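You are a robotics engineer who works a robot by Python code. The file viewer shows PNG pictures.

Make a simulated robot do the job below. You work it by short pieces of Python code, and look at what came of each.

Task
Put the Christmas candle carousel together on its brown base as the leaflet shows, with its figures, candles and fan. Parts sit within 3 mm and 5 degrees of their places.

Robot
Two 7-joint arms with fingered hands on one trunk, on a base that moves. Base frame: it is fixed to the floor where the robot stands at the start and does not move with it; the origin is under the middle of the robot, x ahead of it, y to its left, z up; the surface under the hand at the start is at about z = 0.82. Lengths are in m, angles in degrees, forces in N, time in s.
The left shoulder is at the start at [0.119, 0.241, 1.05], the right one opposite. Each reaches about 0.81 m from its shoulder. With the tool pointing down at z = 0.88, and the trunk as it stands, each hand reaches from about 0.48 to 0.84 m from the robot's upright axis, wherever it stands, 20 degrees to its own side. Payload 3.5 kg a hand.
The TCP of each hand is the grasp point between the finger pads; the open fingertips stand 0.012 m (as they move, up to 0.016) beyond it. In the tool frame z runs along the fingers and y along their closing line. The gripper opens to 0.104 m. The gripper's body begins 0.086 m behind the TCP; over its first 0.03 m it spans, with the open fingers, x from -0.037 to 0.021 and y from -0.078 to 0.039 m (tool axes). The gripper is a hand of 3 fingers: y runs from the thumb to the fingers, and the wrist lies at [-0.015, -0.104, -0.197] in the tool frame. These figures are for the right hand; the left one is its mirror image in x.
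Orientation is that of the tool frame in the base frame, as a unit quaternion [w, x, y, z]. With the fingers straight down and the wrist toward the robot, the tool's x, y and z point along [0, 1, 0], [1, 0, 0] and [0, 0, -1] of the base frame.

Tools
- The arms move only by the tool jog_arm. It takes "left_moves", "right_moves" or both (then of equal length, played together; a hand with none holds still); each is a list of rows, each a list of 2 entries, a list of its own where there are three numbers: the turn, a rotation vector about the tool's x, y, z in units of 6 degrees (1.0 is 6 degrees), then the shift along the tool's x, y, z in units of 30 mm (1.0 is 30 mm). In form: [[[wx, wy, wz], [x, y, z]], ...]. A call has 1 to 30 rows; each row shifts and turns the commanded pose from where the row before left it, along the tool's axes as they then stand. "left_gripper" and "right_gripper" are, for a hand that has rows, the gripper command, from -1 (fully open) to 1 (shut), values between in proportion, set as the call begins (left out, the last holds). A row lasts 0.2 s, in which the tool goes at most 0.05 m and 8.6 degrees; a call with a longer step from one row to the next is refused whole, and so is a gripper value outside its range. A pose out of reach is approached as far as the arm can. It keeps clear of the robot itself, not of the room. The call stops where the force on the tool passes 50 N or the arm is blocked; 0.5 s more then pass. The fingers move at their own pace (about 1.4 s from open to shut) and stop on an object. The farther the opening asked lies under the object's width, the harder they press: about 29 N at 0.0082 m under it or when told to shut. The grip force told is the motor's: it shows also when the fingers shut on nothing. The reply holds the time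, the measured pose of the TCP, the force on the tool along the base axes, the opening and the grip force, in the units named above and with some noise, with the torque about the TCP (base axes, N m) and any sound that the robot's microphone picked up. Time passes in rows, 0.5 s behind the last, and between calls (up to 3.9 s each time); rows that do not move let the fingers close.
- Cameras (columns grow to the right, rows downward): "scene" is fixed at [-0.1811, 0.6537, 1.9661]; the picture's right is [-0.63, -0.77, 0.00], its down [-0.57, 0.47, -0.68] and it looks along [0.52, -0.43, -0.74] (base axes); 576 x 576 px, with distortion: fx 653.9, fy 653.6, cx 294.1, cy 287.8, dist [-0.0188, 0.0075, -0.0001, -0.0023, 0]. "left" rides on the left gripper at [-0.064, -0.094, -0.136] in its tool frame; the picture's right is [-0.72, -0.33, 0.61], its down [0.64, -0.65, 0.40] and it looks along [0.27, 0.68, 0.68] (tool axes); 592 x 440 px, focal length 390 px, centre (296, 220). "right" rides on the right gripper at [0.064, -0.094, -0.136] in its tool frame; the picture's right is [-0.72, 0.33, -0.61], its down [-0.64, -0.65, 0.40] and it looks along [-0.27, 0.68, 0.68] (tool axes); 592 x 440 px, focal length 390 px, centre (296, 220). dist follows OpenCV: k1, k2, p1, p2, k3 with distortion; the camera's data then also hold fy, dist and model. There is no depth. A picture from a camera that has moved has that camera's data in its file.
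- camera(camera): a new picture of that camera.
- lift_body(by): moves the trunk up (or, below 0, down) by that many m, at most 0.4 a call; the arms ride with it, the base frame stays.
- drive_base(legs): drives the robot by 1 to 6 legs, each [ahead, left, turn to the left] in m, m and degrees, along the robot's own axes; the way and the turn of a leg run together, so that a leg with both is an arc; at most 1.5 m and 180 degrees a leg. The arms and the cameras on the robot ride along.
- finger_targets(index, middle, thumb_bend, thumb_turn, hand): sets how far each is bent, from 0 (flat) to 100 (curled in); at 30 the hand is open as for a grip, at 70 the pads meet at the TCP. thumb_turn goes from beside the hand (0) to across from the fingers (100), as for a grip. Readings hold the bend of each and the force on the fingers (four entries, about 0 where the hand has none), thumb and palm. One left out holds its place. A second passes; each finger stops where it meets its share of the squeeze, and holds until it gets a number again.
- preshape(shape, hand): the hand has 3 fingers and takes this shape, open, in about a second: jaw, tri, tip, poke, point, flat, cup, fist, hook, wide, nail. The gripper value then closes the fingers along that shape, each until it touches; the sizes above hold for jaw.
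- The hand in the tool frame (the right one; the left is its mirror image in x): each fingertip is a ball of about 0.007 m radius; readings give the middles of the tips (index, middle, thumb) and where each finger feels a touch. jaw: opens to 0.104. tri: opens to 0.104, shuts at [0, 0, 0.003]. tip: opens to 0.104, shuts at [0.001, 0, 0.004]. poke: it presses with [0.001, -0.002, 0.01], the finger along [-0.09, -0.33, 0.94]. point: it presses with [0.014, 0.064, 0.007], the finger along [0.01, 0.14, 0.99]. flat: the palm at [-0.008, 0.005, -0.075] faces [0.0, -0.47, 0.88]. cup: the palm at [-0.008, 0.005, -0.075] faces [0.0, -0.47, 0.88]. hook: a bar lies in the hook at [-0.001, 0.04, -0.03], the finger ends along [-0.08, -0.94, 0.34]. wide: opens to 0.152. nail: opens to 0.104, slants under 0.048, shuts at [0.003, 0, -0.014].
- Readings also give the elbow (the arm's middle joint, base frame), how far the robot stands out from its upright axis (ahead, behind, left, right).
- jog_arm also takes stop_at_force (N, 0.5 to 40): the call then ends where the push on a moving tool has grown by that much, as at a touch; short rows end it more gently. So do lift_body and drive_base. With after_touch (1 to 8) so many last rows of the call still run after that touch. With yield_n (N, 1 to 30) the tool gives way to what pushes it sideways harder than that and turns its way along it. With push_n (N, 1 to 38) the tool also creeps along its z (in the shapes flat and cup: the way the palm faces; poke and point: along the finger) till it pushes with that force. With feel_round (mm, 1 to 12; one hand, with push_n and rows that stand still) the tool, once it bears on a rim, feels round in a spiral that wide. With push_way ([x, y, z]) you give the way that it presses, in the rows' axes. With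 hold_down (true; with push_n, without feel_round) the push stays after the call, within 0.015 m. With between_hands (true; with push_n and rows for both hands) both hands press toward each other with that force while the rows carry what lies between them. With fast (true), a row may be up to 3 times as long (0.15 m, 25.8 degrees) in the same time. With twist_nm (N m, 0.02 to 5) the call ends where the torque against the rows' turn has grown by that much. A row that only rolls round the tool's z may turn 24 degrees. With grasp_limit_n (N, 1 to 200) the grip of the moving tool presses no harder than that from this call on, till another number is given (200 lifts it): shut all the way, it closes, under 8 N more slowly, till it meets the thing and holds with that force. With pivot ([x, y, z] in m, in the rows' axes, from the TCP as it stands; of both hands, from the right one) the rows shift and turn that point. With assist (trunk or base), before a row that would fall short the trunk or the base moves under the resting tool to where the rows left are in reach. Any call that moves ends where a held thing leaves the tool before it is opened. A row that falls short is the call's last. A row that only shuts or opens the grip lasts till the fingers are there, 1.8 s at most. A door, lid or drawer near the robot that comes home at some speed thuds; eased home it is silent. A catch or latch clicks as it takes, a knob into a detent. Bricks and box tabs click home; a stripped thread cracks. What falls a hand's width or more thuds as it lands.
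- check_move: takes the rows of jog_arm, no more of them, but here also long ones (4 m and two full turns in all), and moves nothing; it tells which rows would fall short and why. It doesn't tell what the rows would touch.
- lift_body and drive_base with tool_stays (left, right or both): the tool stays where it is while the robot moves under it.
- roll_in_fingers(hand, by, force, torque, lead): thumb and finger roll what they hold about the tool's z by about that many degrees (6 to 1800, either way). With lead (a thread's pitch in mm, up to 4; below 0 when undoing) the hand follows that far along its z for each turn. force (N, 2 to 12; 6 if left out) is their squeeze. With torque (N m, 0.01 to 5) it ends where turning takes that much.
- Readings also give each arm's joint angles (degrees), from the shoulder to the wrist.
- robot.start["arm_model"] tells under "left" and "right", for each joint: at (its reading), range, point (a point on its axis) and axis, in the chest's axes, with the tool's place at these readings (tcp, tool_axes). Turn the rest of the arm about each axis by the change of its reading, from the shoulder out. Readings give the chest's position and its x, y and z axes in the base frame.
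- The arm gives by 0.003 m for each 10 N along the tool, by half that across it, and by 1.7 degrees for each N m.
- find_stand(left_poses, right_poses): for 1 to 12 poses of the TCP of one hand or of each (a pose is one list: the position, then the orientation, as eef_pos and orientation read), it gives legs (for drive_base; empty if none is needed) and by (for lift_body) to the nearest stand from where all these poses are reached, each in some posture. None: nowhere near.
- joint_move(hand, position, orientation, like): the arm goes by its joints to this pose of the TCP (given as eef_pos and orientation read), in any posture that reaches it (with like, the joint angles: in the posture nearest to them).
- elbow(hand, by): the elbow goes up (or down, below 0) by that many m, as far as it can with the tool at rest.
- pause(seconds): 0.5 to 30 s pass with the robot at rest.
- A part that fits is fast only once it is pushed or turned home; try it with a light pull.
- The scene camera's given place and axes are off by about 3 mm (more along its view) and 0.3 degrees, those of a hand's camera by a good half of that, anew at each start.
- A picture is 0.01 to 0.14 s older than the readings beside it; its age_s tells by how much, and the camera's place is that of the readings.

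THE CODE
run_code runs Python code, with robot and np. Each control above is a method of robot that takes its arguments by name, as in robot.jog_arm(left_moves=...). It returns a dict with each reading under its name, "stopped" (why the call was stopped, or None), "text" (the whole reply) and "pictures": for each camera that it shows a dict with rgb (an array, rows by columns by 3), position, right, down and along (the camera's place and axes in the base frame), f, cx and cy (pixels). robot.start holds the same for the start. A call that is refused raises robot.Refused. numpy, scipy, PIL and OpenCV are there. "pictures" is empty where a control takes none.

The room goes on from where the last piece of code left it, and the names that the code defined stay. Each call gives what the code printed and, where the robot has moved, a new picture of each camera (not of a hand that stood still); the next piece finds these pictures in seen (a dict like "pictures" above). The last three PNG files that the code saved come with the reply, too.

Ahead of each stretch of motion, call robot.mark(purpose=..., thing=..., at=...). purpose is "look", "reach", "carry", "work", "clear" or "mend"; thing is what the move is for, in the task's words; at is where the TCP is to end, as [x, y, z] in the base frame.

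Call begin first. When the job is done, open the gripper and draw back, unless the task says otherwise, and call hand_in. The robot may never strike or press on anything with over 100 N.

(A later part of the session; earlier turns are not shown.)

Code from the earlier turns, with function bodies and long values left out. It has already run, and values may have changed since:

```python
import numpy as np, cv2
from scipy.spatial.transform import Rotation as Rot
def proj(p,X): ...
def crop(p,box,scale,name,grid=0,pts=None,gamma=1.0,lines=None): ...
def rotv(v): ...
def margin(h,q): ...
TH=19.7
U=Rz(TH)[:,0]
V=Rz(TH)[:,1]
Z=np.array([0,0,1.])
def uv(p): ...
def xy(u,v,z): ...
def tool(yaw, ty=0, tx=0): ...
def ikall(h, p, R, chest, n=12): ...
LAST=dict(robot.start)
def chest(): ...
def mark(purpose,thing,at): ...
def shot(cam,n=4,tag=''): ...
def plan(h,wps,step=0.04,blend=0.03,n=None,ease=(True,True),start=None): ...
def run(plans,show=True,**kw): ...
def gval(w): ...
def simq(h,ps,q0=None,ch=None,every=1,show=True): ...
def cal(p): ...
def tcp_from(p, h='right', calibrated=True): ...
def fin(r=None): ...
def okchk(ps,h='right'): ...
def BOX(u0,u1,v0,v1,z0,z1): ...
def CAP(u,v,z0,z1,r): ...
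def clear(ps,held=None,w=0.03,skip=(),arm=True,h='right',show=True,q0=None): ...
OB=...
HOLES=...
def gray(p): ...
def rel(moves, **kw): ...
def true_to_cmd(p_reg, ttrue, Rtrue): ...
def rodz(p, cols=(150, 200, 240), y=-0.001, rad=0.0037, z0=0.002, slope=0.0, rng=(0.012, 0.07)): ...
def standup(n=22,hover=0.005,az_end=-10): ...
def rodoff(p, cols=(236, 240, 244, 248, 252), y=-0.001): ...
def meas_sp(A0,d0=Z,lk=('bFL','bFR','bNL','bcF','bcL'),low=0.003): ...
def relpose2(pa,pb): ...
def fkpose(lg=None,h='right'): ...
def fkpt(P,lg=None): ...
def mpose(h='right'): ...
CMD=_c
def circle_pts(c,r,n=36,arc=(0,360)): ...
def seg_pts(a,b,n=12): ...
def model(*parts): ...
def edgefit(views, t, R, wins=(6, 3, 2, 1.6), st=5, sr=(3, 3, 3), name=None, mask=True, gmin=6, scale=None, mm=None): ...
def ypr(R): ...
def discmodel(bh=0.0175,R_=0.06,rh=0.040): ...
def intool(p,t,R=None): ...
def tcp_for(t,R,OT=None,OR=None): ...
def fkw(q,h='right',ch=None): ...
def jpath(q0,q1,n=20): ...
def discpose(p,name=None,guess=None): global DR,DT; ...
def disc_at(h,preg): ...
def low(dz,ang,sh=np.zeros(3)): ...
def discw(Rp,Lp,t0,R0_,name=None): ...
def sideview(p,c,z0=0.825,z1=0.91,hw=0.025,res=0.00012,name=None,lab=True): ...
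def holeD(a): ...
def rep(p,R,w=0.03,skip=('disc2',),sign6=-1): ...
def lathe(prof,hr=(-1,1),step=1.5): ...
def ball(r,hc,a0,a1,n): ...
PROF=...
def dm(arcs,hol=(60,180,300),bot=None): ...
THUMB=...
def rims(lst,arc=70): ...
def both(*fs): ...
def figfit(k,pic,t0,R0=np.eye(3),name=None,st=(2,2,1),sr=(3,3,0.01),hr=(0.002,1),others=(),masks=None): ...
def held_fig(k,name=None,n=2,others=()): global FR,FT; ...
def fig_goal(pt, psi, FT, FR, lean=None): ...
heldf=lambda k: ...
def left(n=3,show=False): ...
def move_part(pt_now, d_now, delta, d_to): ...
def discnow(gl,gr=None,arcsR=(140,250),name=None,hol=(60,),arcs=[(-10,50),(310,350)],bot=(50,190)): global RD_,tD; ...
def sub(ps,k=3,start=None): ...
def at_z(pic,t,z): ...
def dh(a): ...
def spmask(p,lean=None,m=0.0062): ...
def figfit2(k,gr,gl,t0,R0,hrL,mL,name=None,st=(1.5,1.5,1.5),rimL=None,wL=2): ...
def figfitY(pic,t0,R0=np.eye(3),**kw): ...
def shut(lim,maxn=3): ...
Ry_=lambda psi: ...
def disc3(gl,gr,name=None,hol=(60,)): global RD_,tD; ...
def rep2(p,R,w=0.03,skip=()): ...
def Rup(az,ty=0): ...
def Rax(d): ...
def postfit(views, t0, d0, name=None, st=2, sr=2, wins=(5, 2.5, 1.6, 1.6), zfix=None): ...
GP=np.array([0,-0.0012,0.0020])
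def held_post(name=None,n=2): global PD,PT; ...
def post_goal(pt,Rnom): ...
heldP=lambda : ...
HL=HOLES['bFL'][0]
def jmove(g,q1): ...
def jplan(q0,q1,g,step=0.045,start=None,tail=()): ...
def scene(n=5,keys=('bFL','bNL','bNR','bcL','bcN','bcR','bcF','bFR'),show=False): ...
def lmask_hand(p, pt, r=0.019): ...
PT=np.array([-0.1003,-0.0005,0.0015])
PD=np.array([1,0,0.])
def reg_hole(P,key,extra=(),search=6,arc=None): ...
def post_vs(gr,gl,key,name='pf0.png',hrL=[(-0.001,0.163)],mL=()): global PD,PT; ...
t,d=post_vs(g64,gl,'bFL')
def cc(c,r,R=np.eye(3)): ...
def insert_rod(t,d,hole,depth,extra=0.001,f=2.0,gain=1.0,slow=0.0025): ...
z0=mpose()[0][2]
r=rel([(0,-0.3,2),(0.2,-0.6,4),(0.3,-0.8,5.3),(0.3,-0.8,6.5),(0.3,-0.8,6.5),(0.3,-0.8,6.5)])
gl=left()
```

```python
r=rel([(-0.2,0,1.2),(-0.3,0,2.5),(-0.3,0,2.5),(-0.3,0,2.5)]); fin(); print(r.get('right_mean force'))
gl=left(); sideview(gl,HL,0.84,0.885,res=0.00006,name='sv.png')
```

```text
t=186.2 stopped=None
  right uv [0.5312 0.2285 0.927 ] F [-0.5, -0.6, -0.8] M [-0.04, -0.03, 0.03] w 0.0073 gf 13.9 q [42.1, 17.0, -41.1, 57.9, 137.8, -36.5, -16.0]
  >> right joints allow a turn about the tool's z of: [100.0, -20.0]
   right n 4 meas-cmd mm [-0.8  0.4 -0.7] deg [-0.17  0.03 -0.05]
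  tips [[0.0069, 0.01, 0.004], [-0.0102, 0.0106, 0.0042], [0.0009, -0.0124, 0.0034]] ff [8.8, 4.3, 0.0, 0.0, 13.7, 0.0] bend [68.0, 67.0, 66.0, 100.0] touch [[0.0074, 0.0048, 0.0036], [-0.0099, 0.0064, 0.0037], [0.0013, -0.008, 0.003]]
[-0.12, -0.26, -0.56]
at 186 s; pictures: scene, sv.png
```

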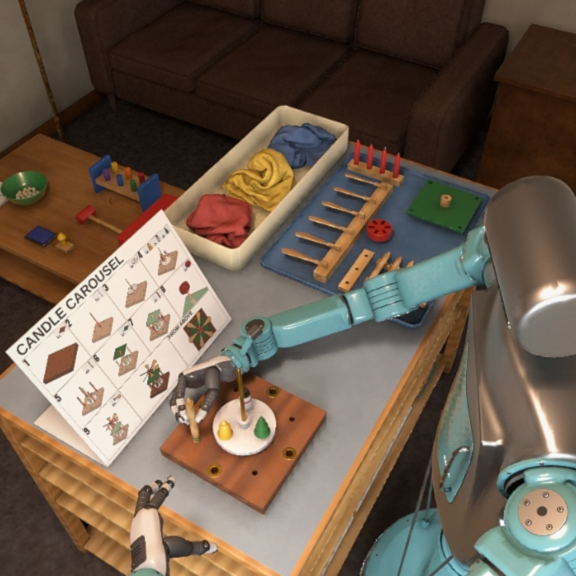

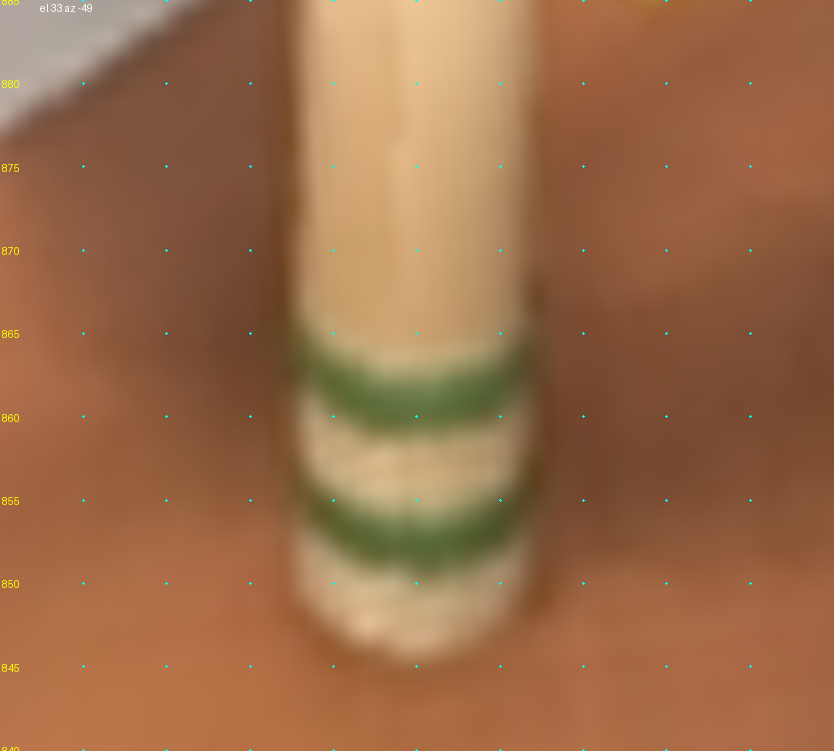

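```python
OB['pFL']=CAP(*uv(HL)[:2],0.85,0.992,0.007)
OB['posts']=BOX(0.366,0.444,-0.432,-0.268,0.825,0.851)
p0,R0=CMD['right']; dn=(p0-Z*0.0019,R0)
back=(dn[0]-R0[:,2]*0.045+R0[:,1]*0.008+Z*0.025,R0)
qb=simq('right',[back],show=False)[-1]
Rk=tool(TH+180.9,0,25); pk=xy(0.374,-0.369,0.844)-Rk@GP
above=(pk+xy(0.02,0.04,0.10),Rk); hov=(pk+Z*0.03,Rk)
qa=[q for sw,q in ikall('right',*above,chest(),23) if q[4]>0 and q[5]<0 and q[1]>90 and 110<sw<125]; print([q.round(0) for q in qa])
ps=jplan(qb,qa[0],above,0.048,start=back,tail=[hov]); print(len(ps)); qq=simq('right',ps,q0=qb,every=4); clear(sub(ps,start=back),w=0.03,q0=qb)
HR=HOLES['bFR'][0]
for az in (60,70,80,90):
    R=Rup(az); p=HR+Z*0.078-R@GP
    print(az,[(int(sw),q.round(0).astype(int).tolist()) for sw,q in ikall('right',p,R,chest(),12) if q[1]<90 and margin('right',q).min()>10 and q[4]>0 and sw<80]); clear([(p,R)],w=0.03,arm=False)
```

```text
[array([  40.,  113.,  -58.,  128.,  101.,  -70., -140.]), array([  27.,  116.,  -50.,  128.,  104.,  -63., -142.])]
28
0 [0.559 0.186 0.949] [ 44.  23. -41.  60. 138. -40. -14.] err 0.000 self 0.096 elbow [ 0.35 -0.2   1.  ]
4 [0.548 0.117 0.93 ] [ 42.  35. -40.  69. 130. -46. -30.] err 0.000 self 0.118 elbow [ 0.35 -0.26  1.02]
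8 [0.534 0.035 0.908] [ 40.  47. -39.  80. 122. -52. -48.] err 0.000 self 0.139 elbow [ 0.34 -0.32  1.04]
12 [ 0.516 -0.056  0.893] [ 36.  60. -38.  91. 115. -58. -68.] err 0.000 self 0.157 elbow [ 0.32 -0.38  1.08]
16 [ 0.491 -0.151  0.893] [ 30.  76. -36. 102. 111. -63. -90.] err 0.000 self 0.173 elbow [ 0.3  -0.43  1.14]
20 [ 0.454 -0.243  0.909] [  23.   96.  -38.  114.  110.  -62. -115.] err 0.000 self 0.179 elbow [ 0.27 -0.45  1.23]
24 [ 0.399 -0.322  0.941] [  24.  116.  -47.  127.  106.  -61. -140.] err 0.000 self 0.167 elbow [ 0.23 -0.45  1.33]
27 [ 0.372 -0.369  0.875] [  20.  114.  -61.  123.   97.  -49. -146.] err 0.000 self 0.169 elbow [ 0.23 -0.45  1.31]
clear: hand-posts 9@83, hand-tray 19@83, hand-snow 29@12, hand-table 32@83, hand-pFL 33@0, hand-base 40@0
60 [(0, [-2, 0, -13, 104, 114, 14, -26]), (15, [2, 11, -23, 104, 110, 25, -12]), (30, [8, 21, -34, 104, 111, 37, -4]), (45, [16, 30, -48, 104, 115, 48, 3]), (60, [27, 36, -64, 104, 119, 59, 10]), (75, [41, 40, -82, 104, 125, 69, 17])]
clear: hand-snow 16@0, hand-base 29@0, hand-snowb 33@0, hand-table 39@0, hand-disc2 51@0, hand-spindle 59@0
70 [(-15, [-1, -11, 4, 104, 64, -18, 16]), (0, [-1, 0, -5, 104, 38, -8, 52]), (15, [1, 11, -15, 104, 134, 9, -35]), (30, [5, 22, -26, 104, 115, 19, -6]), (45, [12, 31, -39, 104, 113, 31, 5]), (60, [22, 39, -55, 104, 115, 42, 14]), (75, [36, 44, -74, 104, 119, 53, 21])]
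clear: hand-snow 17@0, hand-snowb 34@0, hand-table 39@0, hand-base 45@0, hand-disc2 51@0, hand-spindle 61@0
80 [(-15, [3, -11, 12, 101, 72, -34, 9]), (0, [2, 0, 1, 101, 75, -22, 16]), (15, [3, 11, -9, 101, 73, -11, 28]), (30, [5, 22, -20, 101, 150, 3, -40]), (45, [11, 32, -32, 101, 106, 13, 14]), (60, [20, 41, -48, 101, 105, 25, 24]), (75, [33, 47, -67, 101, 109, 36, 30])]
clear: hand-snow 18@0, hand-snowb 35@0, hand-table 39@0, hand-disc2 51@0, hand-base 54@0, hand-spindle 63@0
90 [(-15, [9, -10, 17, 96, 76, -48, 7]), (0, [6, 1, 7, 96, 83, -37, 10]), (15, [6, 11, -4, 96, 92, -25, 11]), (30, [8, 22, -15, 96, 106, -14, 5]), (60, [20, 41, -42, 96, 69, 12, 61]), (75, [32, 48, -61, 96, 86, 23, 53])]
clear: hand-snow 21@0, hand-snowb 36@0, hand-table 39@0, hand-disc2 52@0, hand-base 53@0, hand-spindle 66@0
at 186 s; pictures: none, as the robot has not moved
```

```python
def jplan(q0,q1,g,step=0.047,start=None,tail=(),bump=0.0,head=(),ease=(True,True),s0=None):
    pj=jpath(q0,q1,80); st=start or CMD['right']; a0=head[-1] if head else st
    e0=a0[0]-pj[0][0]; e1=g[0]-pj[-1][0]; r0=Rot.from_matrix(a0[1]@pj[0][1].T).as_rotvec(); r1=Rot.from_matrix(g[1]@pj[-1][1].T).as_rotvec()
    bump=np.array(bump)*(Z if np.ndim(bump)==0 else 1)
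    W=[(p+e0*(1-s)+e1*s+bump*np.sin(np.pi*s),rotv(r0*(1-s)+r1*s)@R) for (p,R),s in zip(pj,np.linspace(0,1,80))]
    return plan('right',list(head)+W[1:]+list(tail),step=step,blend=0.025,start=st,ease=ease)
r=run({'right':[(p0-Z*0.001,R0),dn]},show=False); print(LAST['right_ft_force'])
mark('clear','post',back[0])
ps=[dn]+plan('right',[(dn[0]-R0[:,2]*0.018,R0),back],start=dn,blend=0.012,n=4,ease=(True,False))
r=run({'right':ps},right_gripper=gval(0.019)); fin()
mark('reach','post',pk)
ps=jplan(np.array(LAST['right_joint angles']),qa[0],above,tail=[hov],bump=0.05); print(len(ps))
if okchk(ps) and clear(sub(ps),w=0.019)>0.006:
    r=run({'right':ps+[ps[-1]]}); fin()
    R66=shot('right',4); c66=cal(R66); gl=left()
    t,d,info=postfit([(gl,[(0.022,0.163)],[])],HL-Z*0.0215,Z,name='pf1.png',st=0.3); print('FL',uv(t-HL)*1000,np.degrees(uv(d)[:2]))
    t,d,info=postfit([(c66,[(-0.001,0.163)],[THUMB])],xy(0.3725,-0.269,0.844),xy(0.014,-1,0),name='pf0.png',zfix=0.844); print(uv(t),uv(d),'at grip',uv(t+d*0.1),info)
```

```text
[-0.1, -0.7, 0.2]
t=189.2 stopped=None
  right uv [0.5591 0.1933 0.9499] F [-0.1, -0.4, 0.0] M [0.04, -0.02, -0.03] w 0.0163 gf 0.1 q [43.9, 22.1, -39.8, 59.2, 137.5, -39.9, -11.7]
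  >> right joints allow a turn about the tool's z of: [90.0, -30.0]
   right n 5 meas-cmd mm [-1.3  0.3 -1.2] deg [-0.21 -0.09  0.04]
  tips [[0.007, 0.0158, 0.0048], [-0.0111, 0.0171, 0.0038], [0.0009, -0.0189, 0.0037]] ff [0.0, 0.0, 0.1, 0.1, 0.0, 0.1] bend [62.0, 62.0, 64.0, 100.0] touch None
29
clear: hand-posts 8@86, hand-tray 22@86, hand-pFL 31@0, hand-table 35@86, hand-base 40@0, hand-snow 41@12
t=195.5 stopped=None
  right uv [ 0.3733 -0.3705  0.872 ] F [0.0, -0.7, -0.3] M [0.02, -0.01, 0.02] w 0.0163 gf 0.1 q [22.6, 113.0, -62.7, 122.7, 97.0, -50.1, -147.1]
  >> right joints allow a turn about the tool's z of: [150.0, -160.0]
   right n 30 meas-cmd mm [ 0.6 -1.2 -2.7] deg [ 0.32  0.26 -0.1 ]
  tips [[0.007, 0.0158, 0.0048], [-0.0111, 0.0171, 0.0038], [0.0009, -0.0189, 0.0037]] ff [0.0, 0.0, 0.0, 0.0, 0.0, 0.0] bend [62.0, 62.0, 64.0, 100.0] touch None
FL [  7.2993  -8.1734 -15.7477] [-5.0841  5.8499]
[ 0.3707 -0.2685  0.844 ] [ 0.0225 -0.9997  0.    ] at grip [ 0.3729 -0.3684  0.844 ] {'med': 0.2, 'n': [196], 'sd': array([0.08, 0.1 , 0.44, 0.74, 1.66, 0.06]), 's': (np.float64(1.0008), np.float64(0.9954))}
at 196 s; pictures: scene, right, pf1.png, pf0.png
```

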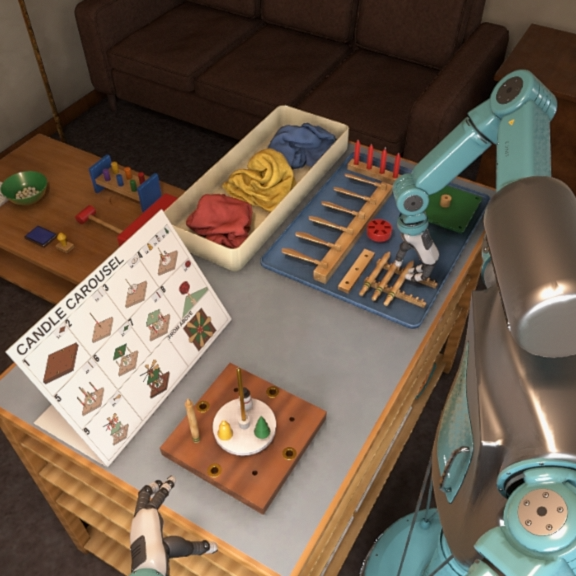

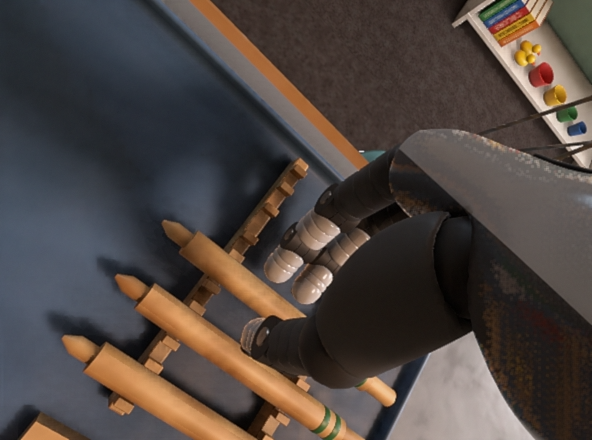

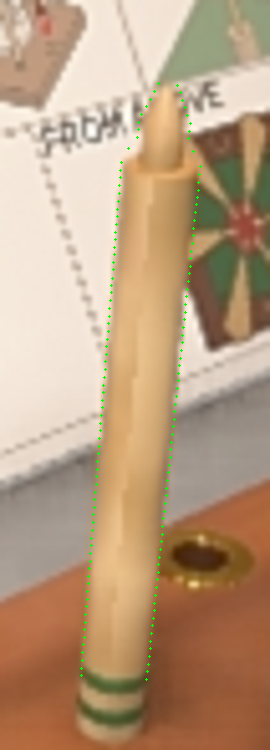

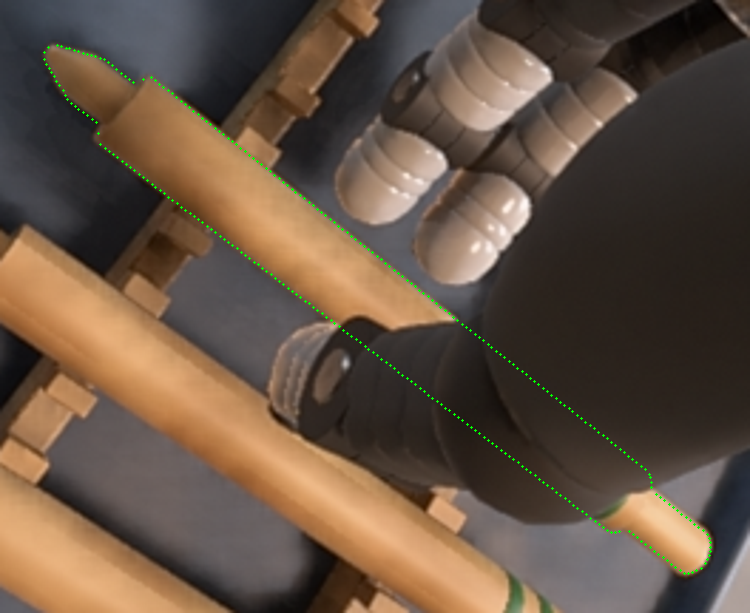

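```python
def pick_post(c,t,d,psi,tx,hole,y=-0.0015,s=0.0995,lift=xy(0.03,0.06,0.12)):
    global PT,PD
    yw=np.degrees(np.arctan2(d@U,-d@V)); Rk=tool(TH+psi+yw,0,tx); G=np.array([0,y,0.0019])
    g=true_to_cmd(c,t+d*s-Rk@G,Rk); print(uv(g[0]-CMD['right'][0])*1000)
    ps=plan('right',[(g[0]+Z*0.012,g[1]),g],blend=0.004,n=6)
    r=run({'right':ps+[ps[-1]]},stop_at_force=2); fin()
    c=cal(shot('right',3)); t,d,info=postfit([(c,[(-0.001,0.163)],[THUMB])],t,d,name='pf0.png',zfix=0.844); a_=intool(c,t+d*s); print('axis',a_*1000,np.degrees(tcp_from(c)[1].T@d),info['med'],info['s'])
    if r['stopped'] or np.abs(a_-G)[1:].max()>0.002: print('HOLD'); return False
    p0,R0=CMD['right']; dz=np.clip((a_[2]-G[2])*0.5,-0.0006,0.0006)
    r=run({'right':[(p0+R0[:,2]*dz,R0)]*2},right_gripper=1,grasp_limit_n=5); fin()
    if LAST['right_finger_force']<2.5: r=shut(5)
    PT,PD=intool(c,t),tcp_from(c)[1].T@d
    if LAST['right_finger_force']<2.5: print('no grip'); return False
    mark('carry','post',hole+Z*0.079); p0,R0=CMD['right']
    r=run({'right':[(p0+Z*z,R0) for z in (0.002,0.007,0.016)]+plan('right',[(p0+Z*0.05,R0),(p0+lift,R0)],start=(p0+Z*0.016,R0),blend=0.03,ease=(False,True))}); fin()
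    held_post('pf1.png'); return not r['stopped']
ok=pick_post(c66,t,d,180,25,HR,y=-0.0022,lift=xy(0.015,0.03,0.09))
```

```text
[ -2.8653   3.7334 -28.0899]
t=197.2 stopped=None
  right uv [ 0.3708 -0.3669  0.8458] F [-0.1, -0.2, 0.3] M [0.01, 0.0, -0.02] w 0.0163 gf 0.0 q [20.3, 108.5, -63.2, 121.5, 91.1, -48.6, -142.9]
  >> right joints allow a turn about the tool's z of: [150.0, -110.0]
   right n 7 meas-cmd mm [ 0.5 -0.7 -1.1] deg [-0.05  0.31  0.04]
  tips [[0.007, 0.0158, 0.0048], [-0.0111, 0.0171, 0.0038], [0.0009, -0.0189, 0.0037]] ff [0.0, 0.0, 0.1, 0.0, 0.0, 0.0] bend [62.0, 62.0, 64.0, 100.0] touch None
axis [ 0.6169 -1.0842  3.1033] [57.2951  0.2745  0.0894] 0.24 (np.float64(1.0065), np.float64(1.0145))
t=198.3 stopped=None
  right uv [ 0.3709 -0.3674  0.8449] F [0.6, 0.7, 0.6] M [0.02, 0.0, 0.02] w 0.0062 gf 5.2 q [20.3, 108.2, -63.0, 121.3, 90.9, -48.8, -142.8]
  >> right joints allow a turn about the tool's z of: [150.0, -110.0]
   right n 2 meas-cmd mm [ 1.1 -0.4 -1. ] deg [-0.06  0.18  0.09]
  tips [[0.006, 0.0096, 0.0049], [-0.0101, 0.0109, 0.0045], [0.0003, -0.0145, 0.0035]] ff [4.6, 1.8, 0.1, 0.0, 6.6, 0.0] bend [67.0, 67.0, 67.0, 100.0] touch [[0.0064, 0.0059, 0.0027], [-0.0115, 0.0064, 0.004], [0.0001, -0.0082, 0.0027]]
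t=200.3 stopped=None
  right uv [ 0.3858 -0.3352  0.9356] F [-0.8, 0.5, 0.0] M [0.01, 0.0, 0.0] w 0.005 gf 5.3 q [25.8, 117.8, -52.2, 128.9, 103.0, -59.7, -143.2]
  >> right joints allow a turn about the tool's z of: [180.0, -50.0]
   right n 7 meas-cmd mm [0.  0.2 0. ] deg [ 0.15 -0.11  0.08]
  tips [[0.006, 0.0106, 0.0057], [-0.0101, 0.0109, 0.0045], [-0.0005, -0.0129, 0.004]] ff [4.6, 1.9, 0.0, 0.0, 6.4, 0.0] bend [66.0, 66.0, 68.0, 100.0] touch [[0.0055, 0.0067, 0.0031], [-0.011, 0.0062, 0.004], [0.0002, -0.0075, 0.0025]]
axis at x=0 (mm) [ 0.  -0.7  1.5] tip [-98.5  -0.7   2.3] dir deg [ 0.  -0.5] 0.29 [0.07 0.08 0.32 0.58 1.55 0.05]
at 200 s; pictures: scene, right, pf0.png, pf1.png
```

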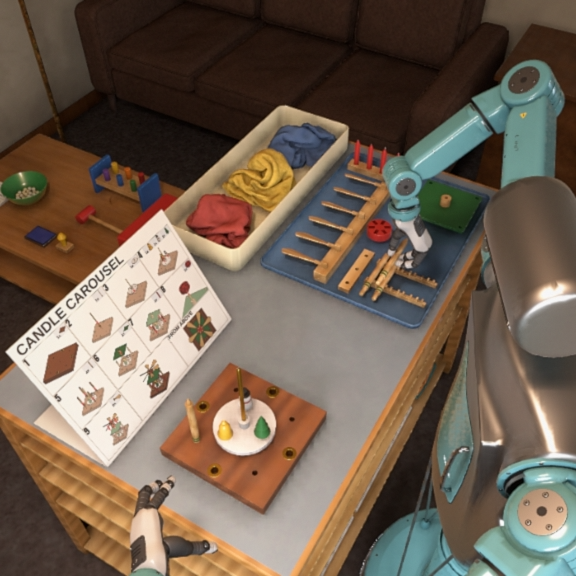

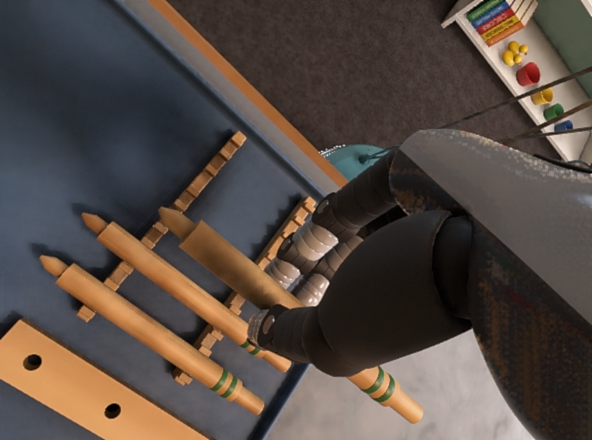

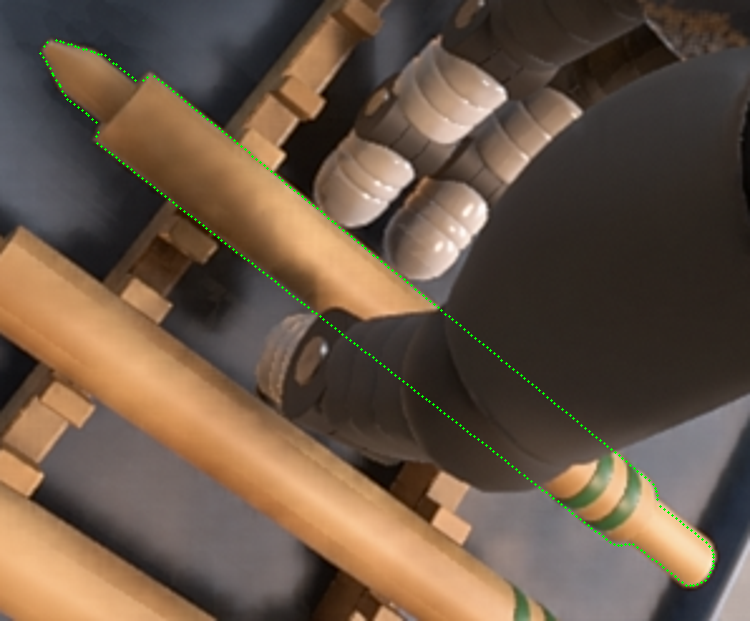

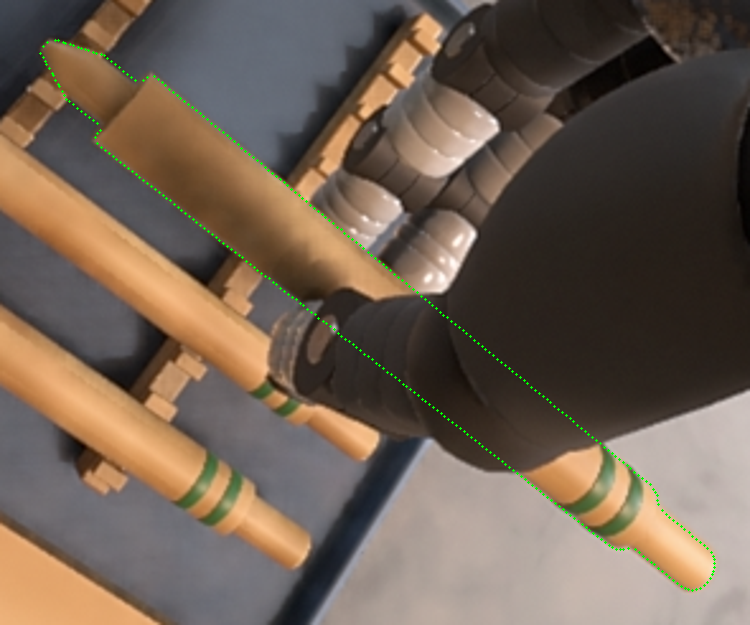

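```python
OB['posts']=BOX(0.397,0.444,-0.432,-0.268,0.825,0.851)
def carry_post(key,Rnom,pickq,off=xy(0.004,-0.012,0.04),bump=0.04,go_=True,minc=0.004):
    H=HOLES[key][0]; qn=np.array(LAST['right_joint angles']); g=post_goal(H+off,Rnom); hv=post_goal(H+Z*0.008,Rnom)
    sols=[(sw,q) for sw,q in ikall('right',*g,chest(),23) if q[1]<90 and pickq(sw,q)]; print([(int(sw),q.round(0).astype(int).tolist()) for sw,q in sols]); q1=sols[0][1]
    ps=jplan(qn,q1,g,0.048,tail=[hv],bump=bump); qq=simq('right',ps,every=5); fin_=[post_goal(H-Z*0.022,Rnom)]; simq('right',fin_,q0=qq[-1])
    c=clear(sub(ps),heldP(),w=0.012); clear(fin_,w=0.02,q0=qq[-1]); ok=len(ps)<30 and okchk(ps+fin_); print(len(ps),ok)
    if go_ and ok and c>minc: r=run({'right':ps+[ps[-1]]*min(2,30-len(ps))}); fin(); return not r['stopped']
    return False
if carry_post('bFR',Rup(100),lambda sw,q:q[4]>0 and q[5]<0 and 29<sw<40):
    R67=shot('right',3); gl=left(); g67=reg_hole(R67,'bFR'); crop(gl,(380,60,520,280),4.5,'l63.png')
    t,d=post_vs(g67,gl,'bFR',mL=[spmask(gl)],hrL=[(0.06,0.163)])
    crop(g67,(380,370,460,440),10,'r63.png',lines=[proj(g67,cc(HR,0.005)),proj(g67,cc(t+d*0.001,0.00455,Rax(d)))])
```

```text
[(30, [13, 25, -8, 100, 95, -31, 24]), (37, [14, 30, -14, 100, 101, -25, 22])]
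0 [ 0.391 -0.326  0.933] [  26.  116.  -51.  128.  103.  -59. -140.] err 0.000 self 0.167 elbow [ 0.22 -0.45  1.33]
5 [ 0.438 -0.212  0.919] [  25.   98.  -40.  124.  105.  -55. -101.] err 0.000 self 0.179 elbow [ 0.26 -0.46  1.24]
10 [ 0.456 -0.101  0.925] [ 28.  81. -36. 119. 104. -47. -65.] err 0.000 self 0.177 elbow [ 0.29 -0.44  1.16]
15 [ 0.47  -0.01   0.945] [ 29.  69. -37. 115. 105. -35. -34.] err 0.000 self 0.167 elbow [ 0.3  -0.41  1.11]
20 [0.491 0.053 0.97 ] [ 28.  59. -38. 109. 111. -21. -12.] err 0.000 self 0.156 elbow [ 0.3  -0.38  1.06]
25 [0.524 0.082 0.987] [ 22.  47. -32. 103. 126. -13.  -0.] err 0.000 self 0.136 elbow [ 0.29 -0.35  1.01]
28 [0.531 0.097 0.956] [ 17.  36. -27.  95. 130. -16.  -4.] err 0.000 self 0.113 elbow [ 0.26 -0.31  0.97]
0 [0.531 0.097 0.926] [ 15.  30. -23.  89. 130. -21. -10.] err 0.000 self 0.101 elbow [ 0.25 -0.29  0.96]
clear: held-base 6@86, held-disc2 7@86, held-table 34@86, held-snowb 34@86, held-snow 37@86, hand-snow 42@86
clear: hand-snow 25@0, hand-table 38@0, hand-snowb 38@0, arm-table 41@0, hand-disc2 47@0, hand-base 51@0
29 True
t=206.4 stopped=None
  right uv [0.5307 0.0976 0.9561] F [0.5, 0.0, 0.7] M [-0.02, -0.02, 0.04] w 0.005 gf 5.2 q [17.3, 35.7, -26.6, 95.0, 130.7, -15.6, -4.8]
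  >> right joints allow a turn about the tool's z of: [160.0, -90.0]
   right n 30 meas-cmd mm [ 0.1  0.2 -0.4] deg [ 0.14 -0.12 -0.1 ]
  tips [[0.006, 0.0106, 0.0057], [-0.0101, 0.0109, 0.0045], [-0.0005, -0.0129, 0.004]] ff [4.4, 1.9, 0.0, 0.0, 6.4, 0.0] bend [66.0, 66.0, 68.0, 100.0] touch [[0.0055, 0.0059, 0.0032], [-0.0114, 0.0059, 0.0033], [-0.0002, -0.0085, 0.0028]]
   hole px [427.2 424.5] 0.07 0.83  pnp right 1 [-0.48 -0.8   0.57  0.02 -0.01 -0.  ] res [0.]
tip-hole [ 0.26 -1.16  9.96] lean [-0.22  0.24] in tool [-98.   -0.8   1.4] [-0. -0.] 0.34
at 206 s; pictures: scene, right, l63.png, pf0.png, r63.png
```

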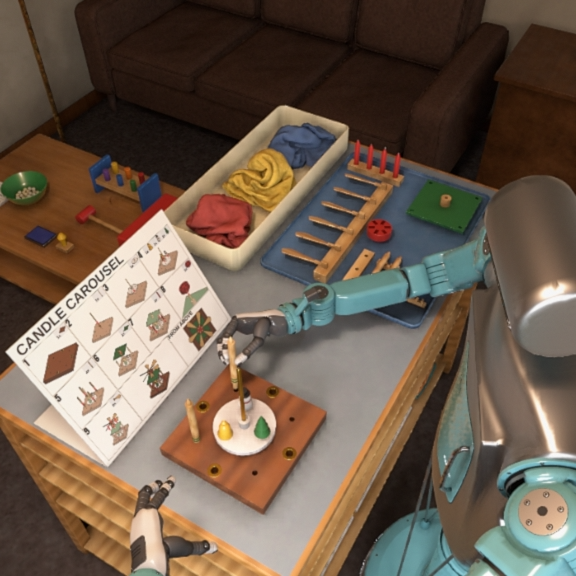

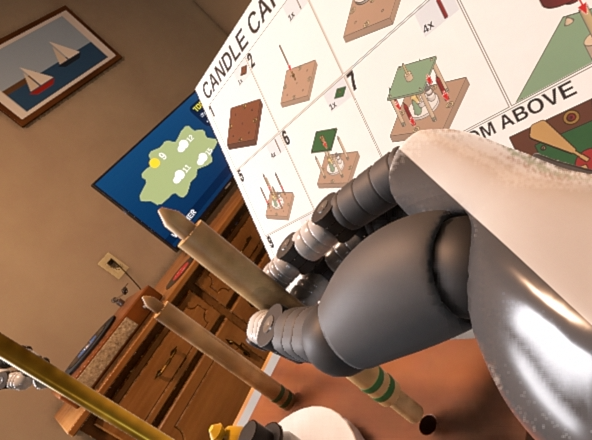

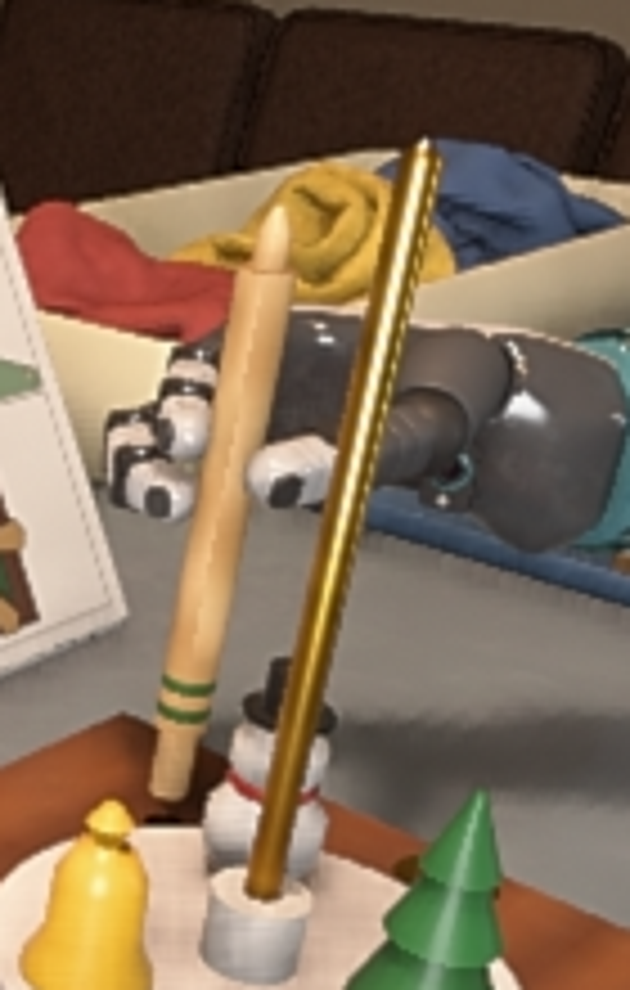

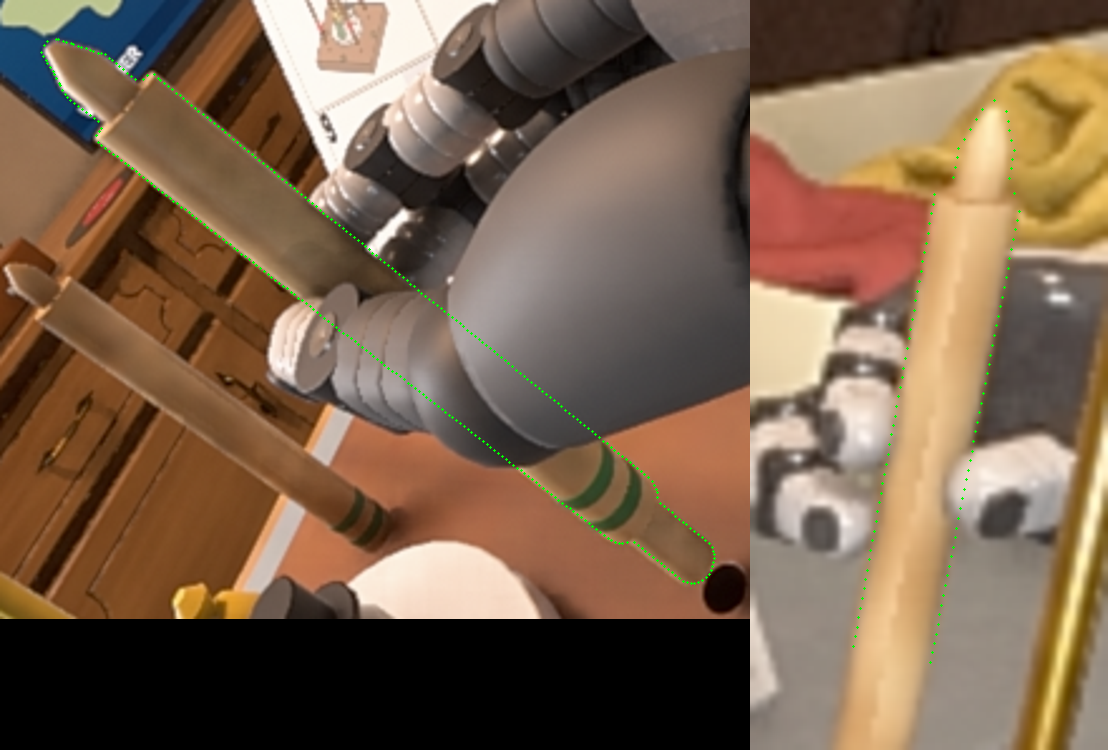

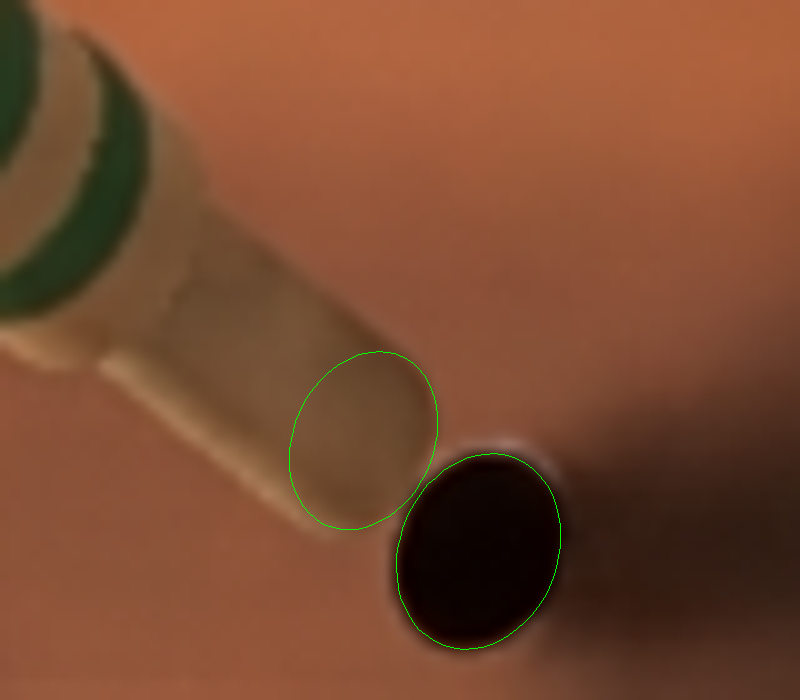

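```python
PROF['post']=[(0,0),(3.9,0),(4.7,0.9),(4.7,21.5),(7,21.5),(7,146.5),(4.5,146.5),(4.5,154),(1.3,162),(0,162)]
t,d=post_vs(g67,gl,'bFR',mL=[spmask(gl)]); sideview(gl,HR,0.84,0.885,res=0.00006,name='sv0.png')
if np.abs(uv(t-HR)[:2]).max()<0.002:
    z0=mpose()[0][2]; r=insert_rod(t,d,HR,0.0215,extra=0.0008); print('went',(z0-mpose()[0][2])*1000)
    R68=shot('right',2); crop(R68,(330,340,460,440),7,'r63.png')
```

```text
tip-hole [ 0.26 -0.56  9.82] lean [-0.22 -0.03] in tool [-98.1  -0.7   2. ] [-0.  -0.3] 0.36
t=210.5 stopped=stopped in row 17 (right hand): the force on the tool changed by as much as was asked; the commanded pose now lies on the row's line, as far along as the tool got
  right uv [0.5295 0.0967 0.9251] F [0.7, 0.3, 0.6] M [0.01, -0.02, -0.01] w 0.006 gf 4.9 q [15.4, 30.6, -23.1, 89.3, 130.3, -20.9, -9.8]
  >> right joints allow a turn about the tool's z of: [150.0, -70.0] | stopped in row 17 (right hand): the force on the tool changed by as much as was asked; the commanded pose now lies on the row's line, as far along as the tool got
   right n 17 meas-cmd mm [-0.7 -0.7  1. ] deg [-0.22  0.03 -0.02]
   (resync)
  tips [[0.0062, 0.0101, 0.0049], [-0.0101, 0.0109, 0.0045], [-0.0001, -0.0124, 0.0024]] ff [4.4, 2.1, 0.1, 0.0, 6.5, 0.0] bend [66.0, 66.0, 67.0, 100.0] touch [[0.0054, 0.0067, 0.0026], [-0.011, 0.0055, 0.0021], [-0.0003, -0.0079, 0.003]]
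went 30.829847272088816
at 210 s; pictures: scene, right, pf0.png, sv0.png, r63.png
```

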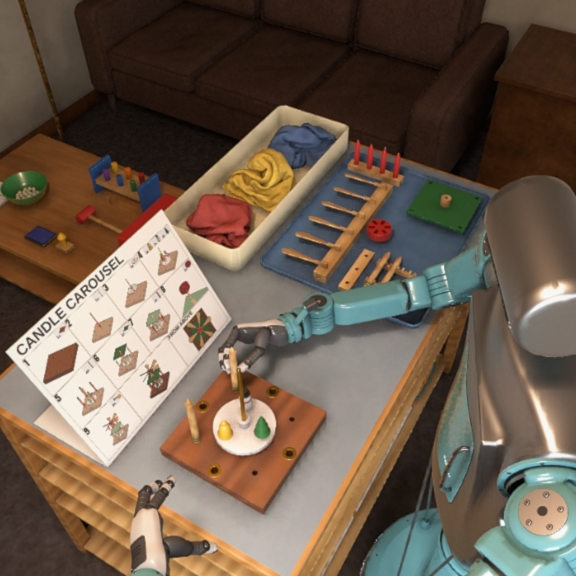

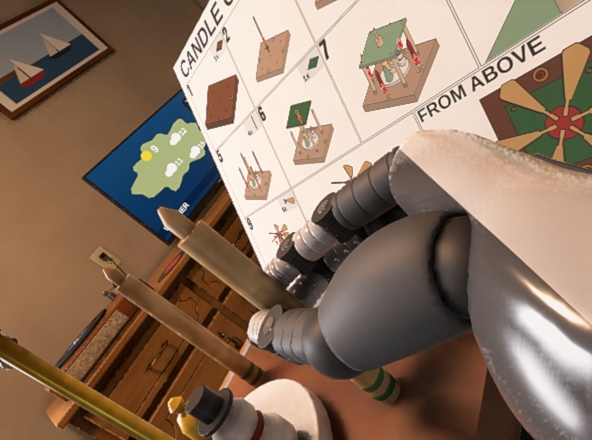

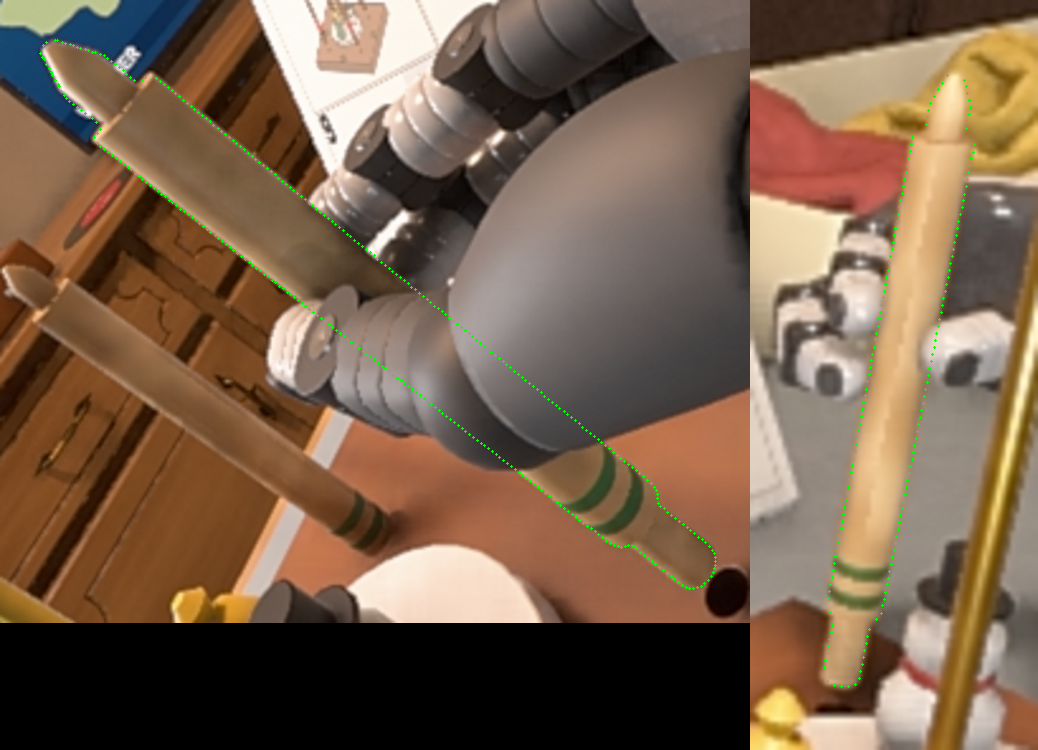

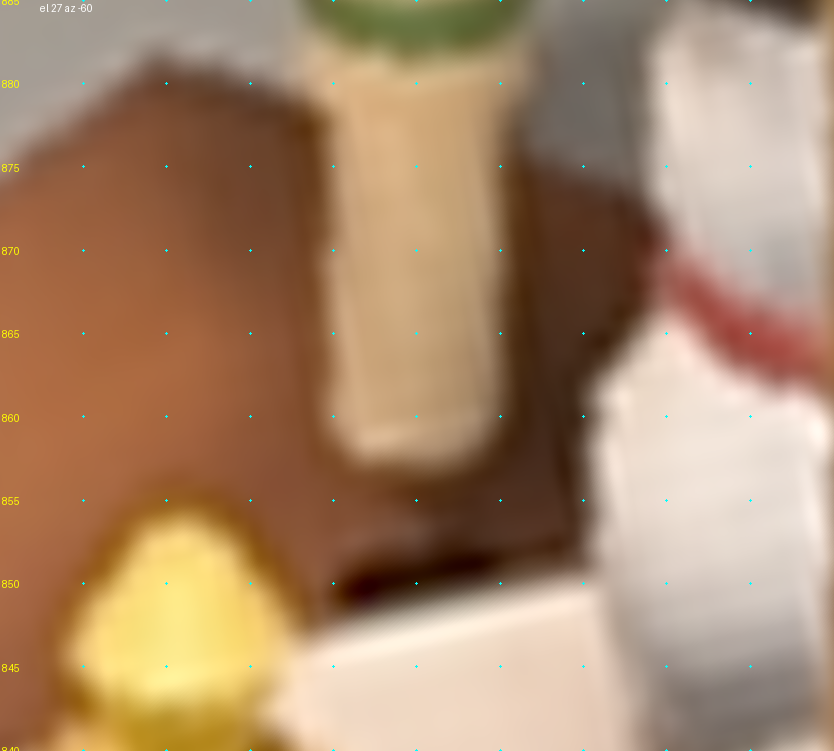

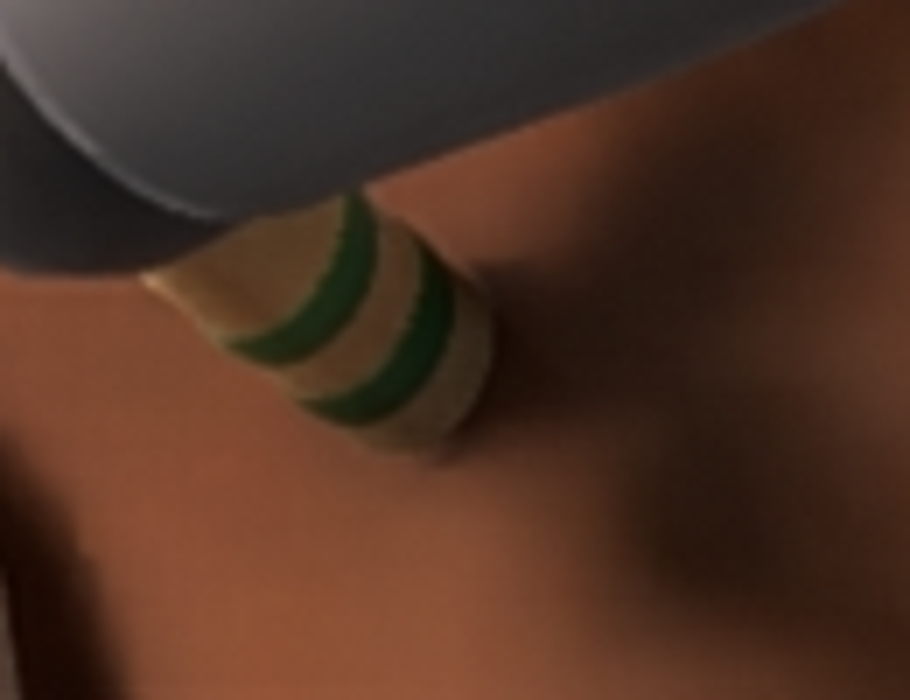

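```python
OB['pFR']=CAP(*uv(HR)[:2],0.85,0.992,0.007)
def release_rod(thing,w=0.019,dy=0.006,dist=0.045,up=0.02):
    p0,R0=CMD['right']; back=(p0-R0[:,2]*dist+R0[:,1]*dy+Z*up,R0); mark('clear',thing,back[0])
    ps=[(p0,R0)]+plan('right',[(p0-R0[:,2]*0.018,R0),back],blend=0.012,n=4,ease=(True,False))
    r=run({'right':ps},right_gripper=gval(w)); fin(); return r
def reach_post(u,psi,tx,pickq,bump=0.05,grip=None):
    Rk=tool(TH+psi+1.0,0,tx); pk=xy(u,-0.369,0.844)-Rk@GP; above=(pk+xy(0.015,0.035,0.09),Rk); hov=(pk+Z*0.03,Rk)
    sols=[(sw,q) for sw,q in ikall('right',*above,chest(),23) if pickq(sw,q)]; print([(int(sw),q.round(0).astype(int).tolist()) for sw,q in sols])
    mark('reach','post',pk); ps=jplan(np.array(LAST['right_joint angles']),sols[0][1],above,0.048,tail=[hov],bump=bump); print(len(ps))
    if len(ps)<=30 and okchk(ps) and clear(sub(ps),w=0.019)>0.004:
        r=run({'right':ps+[ps[-1]]*min(1,30-len(ps))},**({} if grip is None else dict(right_gripper=gval(grip)))); fin()
        c=cal(shot('right',4)); t,d,info=postfit([(c,[(-0.001,0.163)],[THUMB])],xy(u-0.002,-0.269,0.844),xy(0.018,-1,0),name='pf0.png',zfix=0.844); print(uv(t),uv(d),'at grip',uv(t+d*0.1),info['med'],info['s']); return c,t,d
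release_rod('post',0.018)
res=reach_post(0.4045,180,25,lambda sw,q:q[4]>0 and q[5]<0 and q[1]>90 and 110<sw<125)
```

```text
t=212.8 stopped=None
  right uv [0.5442 0.0526 0.9445] F [-0.4, 0.5, -0.1] M [0.04, 0.01, 0.03] w 0.0151 gf 0.0 q [13.7, 36.2, -18.8, 91.2, 132.1, -24.3, -6.6]
  >> right joints allow a turn about the tool's z of: [150.0, -70.0]
   right n 5 meas-cmd mm [ 1.  -0.1 -1.2] deg [-0.26  0.1  -0.04]
  tips [[0.0059, 0.0155, 0.0046], [-0.01, 0.0153, 0.0035], [-0.0004, -0.0174, 0.0042]] ff [0.0, 0.1, 0.0, 0.0, 0.1, 0.0] bend [63.0, 63.0, 64.0, 100.0] touch None
[(112, [33, 109, -52, 122, 101, -70, -143]), (120, [20, 113, -44, 122, 105, -64, -144])]
29
clear: hand-posts 8@86, hand-tray 22@86, hand-pFR 27@8, hand-table 35@86, arm-posts 60@0, arm-table 62@0
t=219.1 stopped=None
  right uv [ 0.4039 -0.368   0.8745] F [0.2, 0.1, 0.2] M [0.02, -0.02, -0.02] w 0.0151 gf 0.0 q [7.2, 113.1, -48.0, 117.5, 102.9, -48.4, -149.8]
  >> right joints allow a turn about the tool's z of: [210.0, -170.0]
   right n 30 meas-cmd mm [0.2 0.4 0.1] deg [ 0.05 -0.07  0.13]
  tips [[0.0059, 0.0155, 0.0046], [-0.01, 0.0153, 0.0035], [-0.0004, -0.0174, 0.0042]] ff [0.0, 0.1, 0.0, 0.0, 0.0, 0.0] bend [63.0, 63.0, 64.0, 100.0] touch None
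[ 0.4028 -0.2678  0.844 ] [ 0.0206 -0.9998  0.    ] at grip [ 0.4048 -0.3677  0.844 ] 0.23 (np.float64(1.0011), np.float64(0.9928))
at 219 s; pictures: scene, right, pf0.png
```

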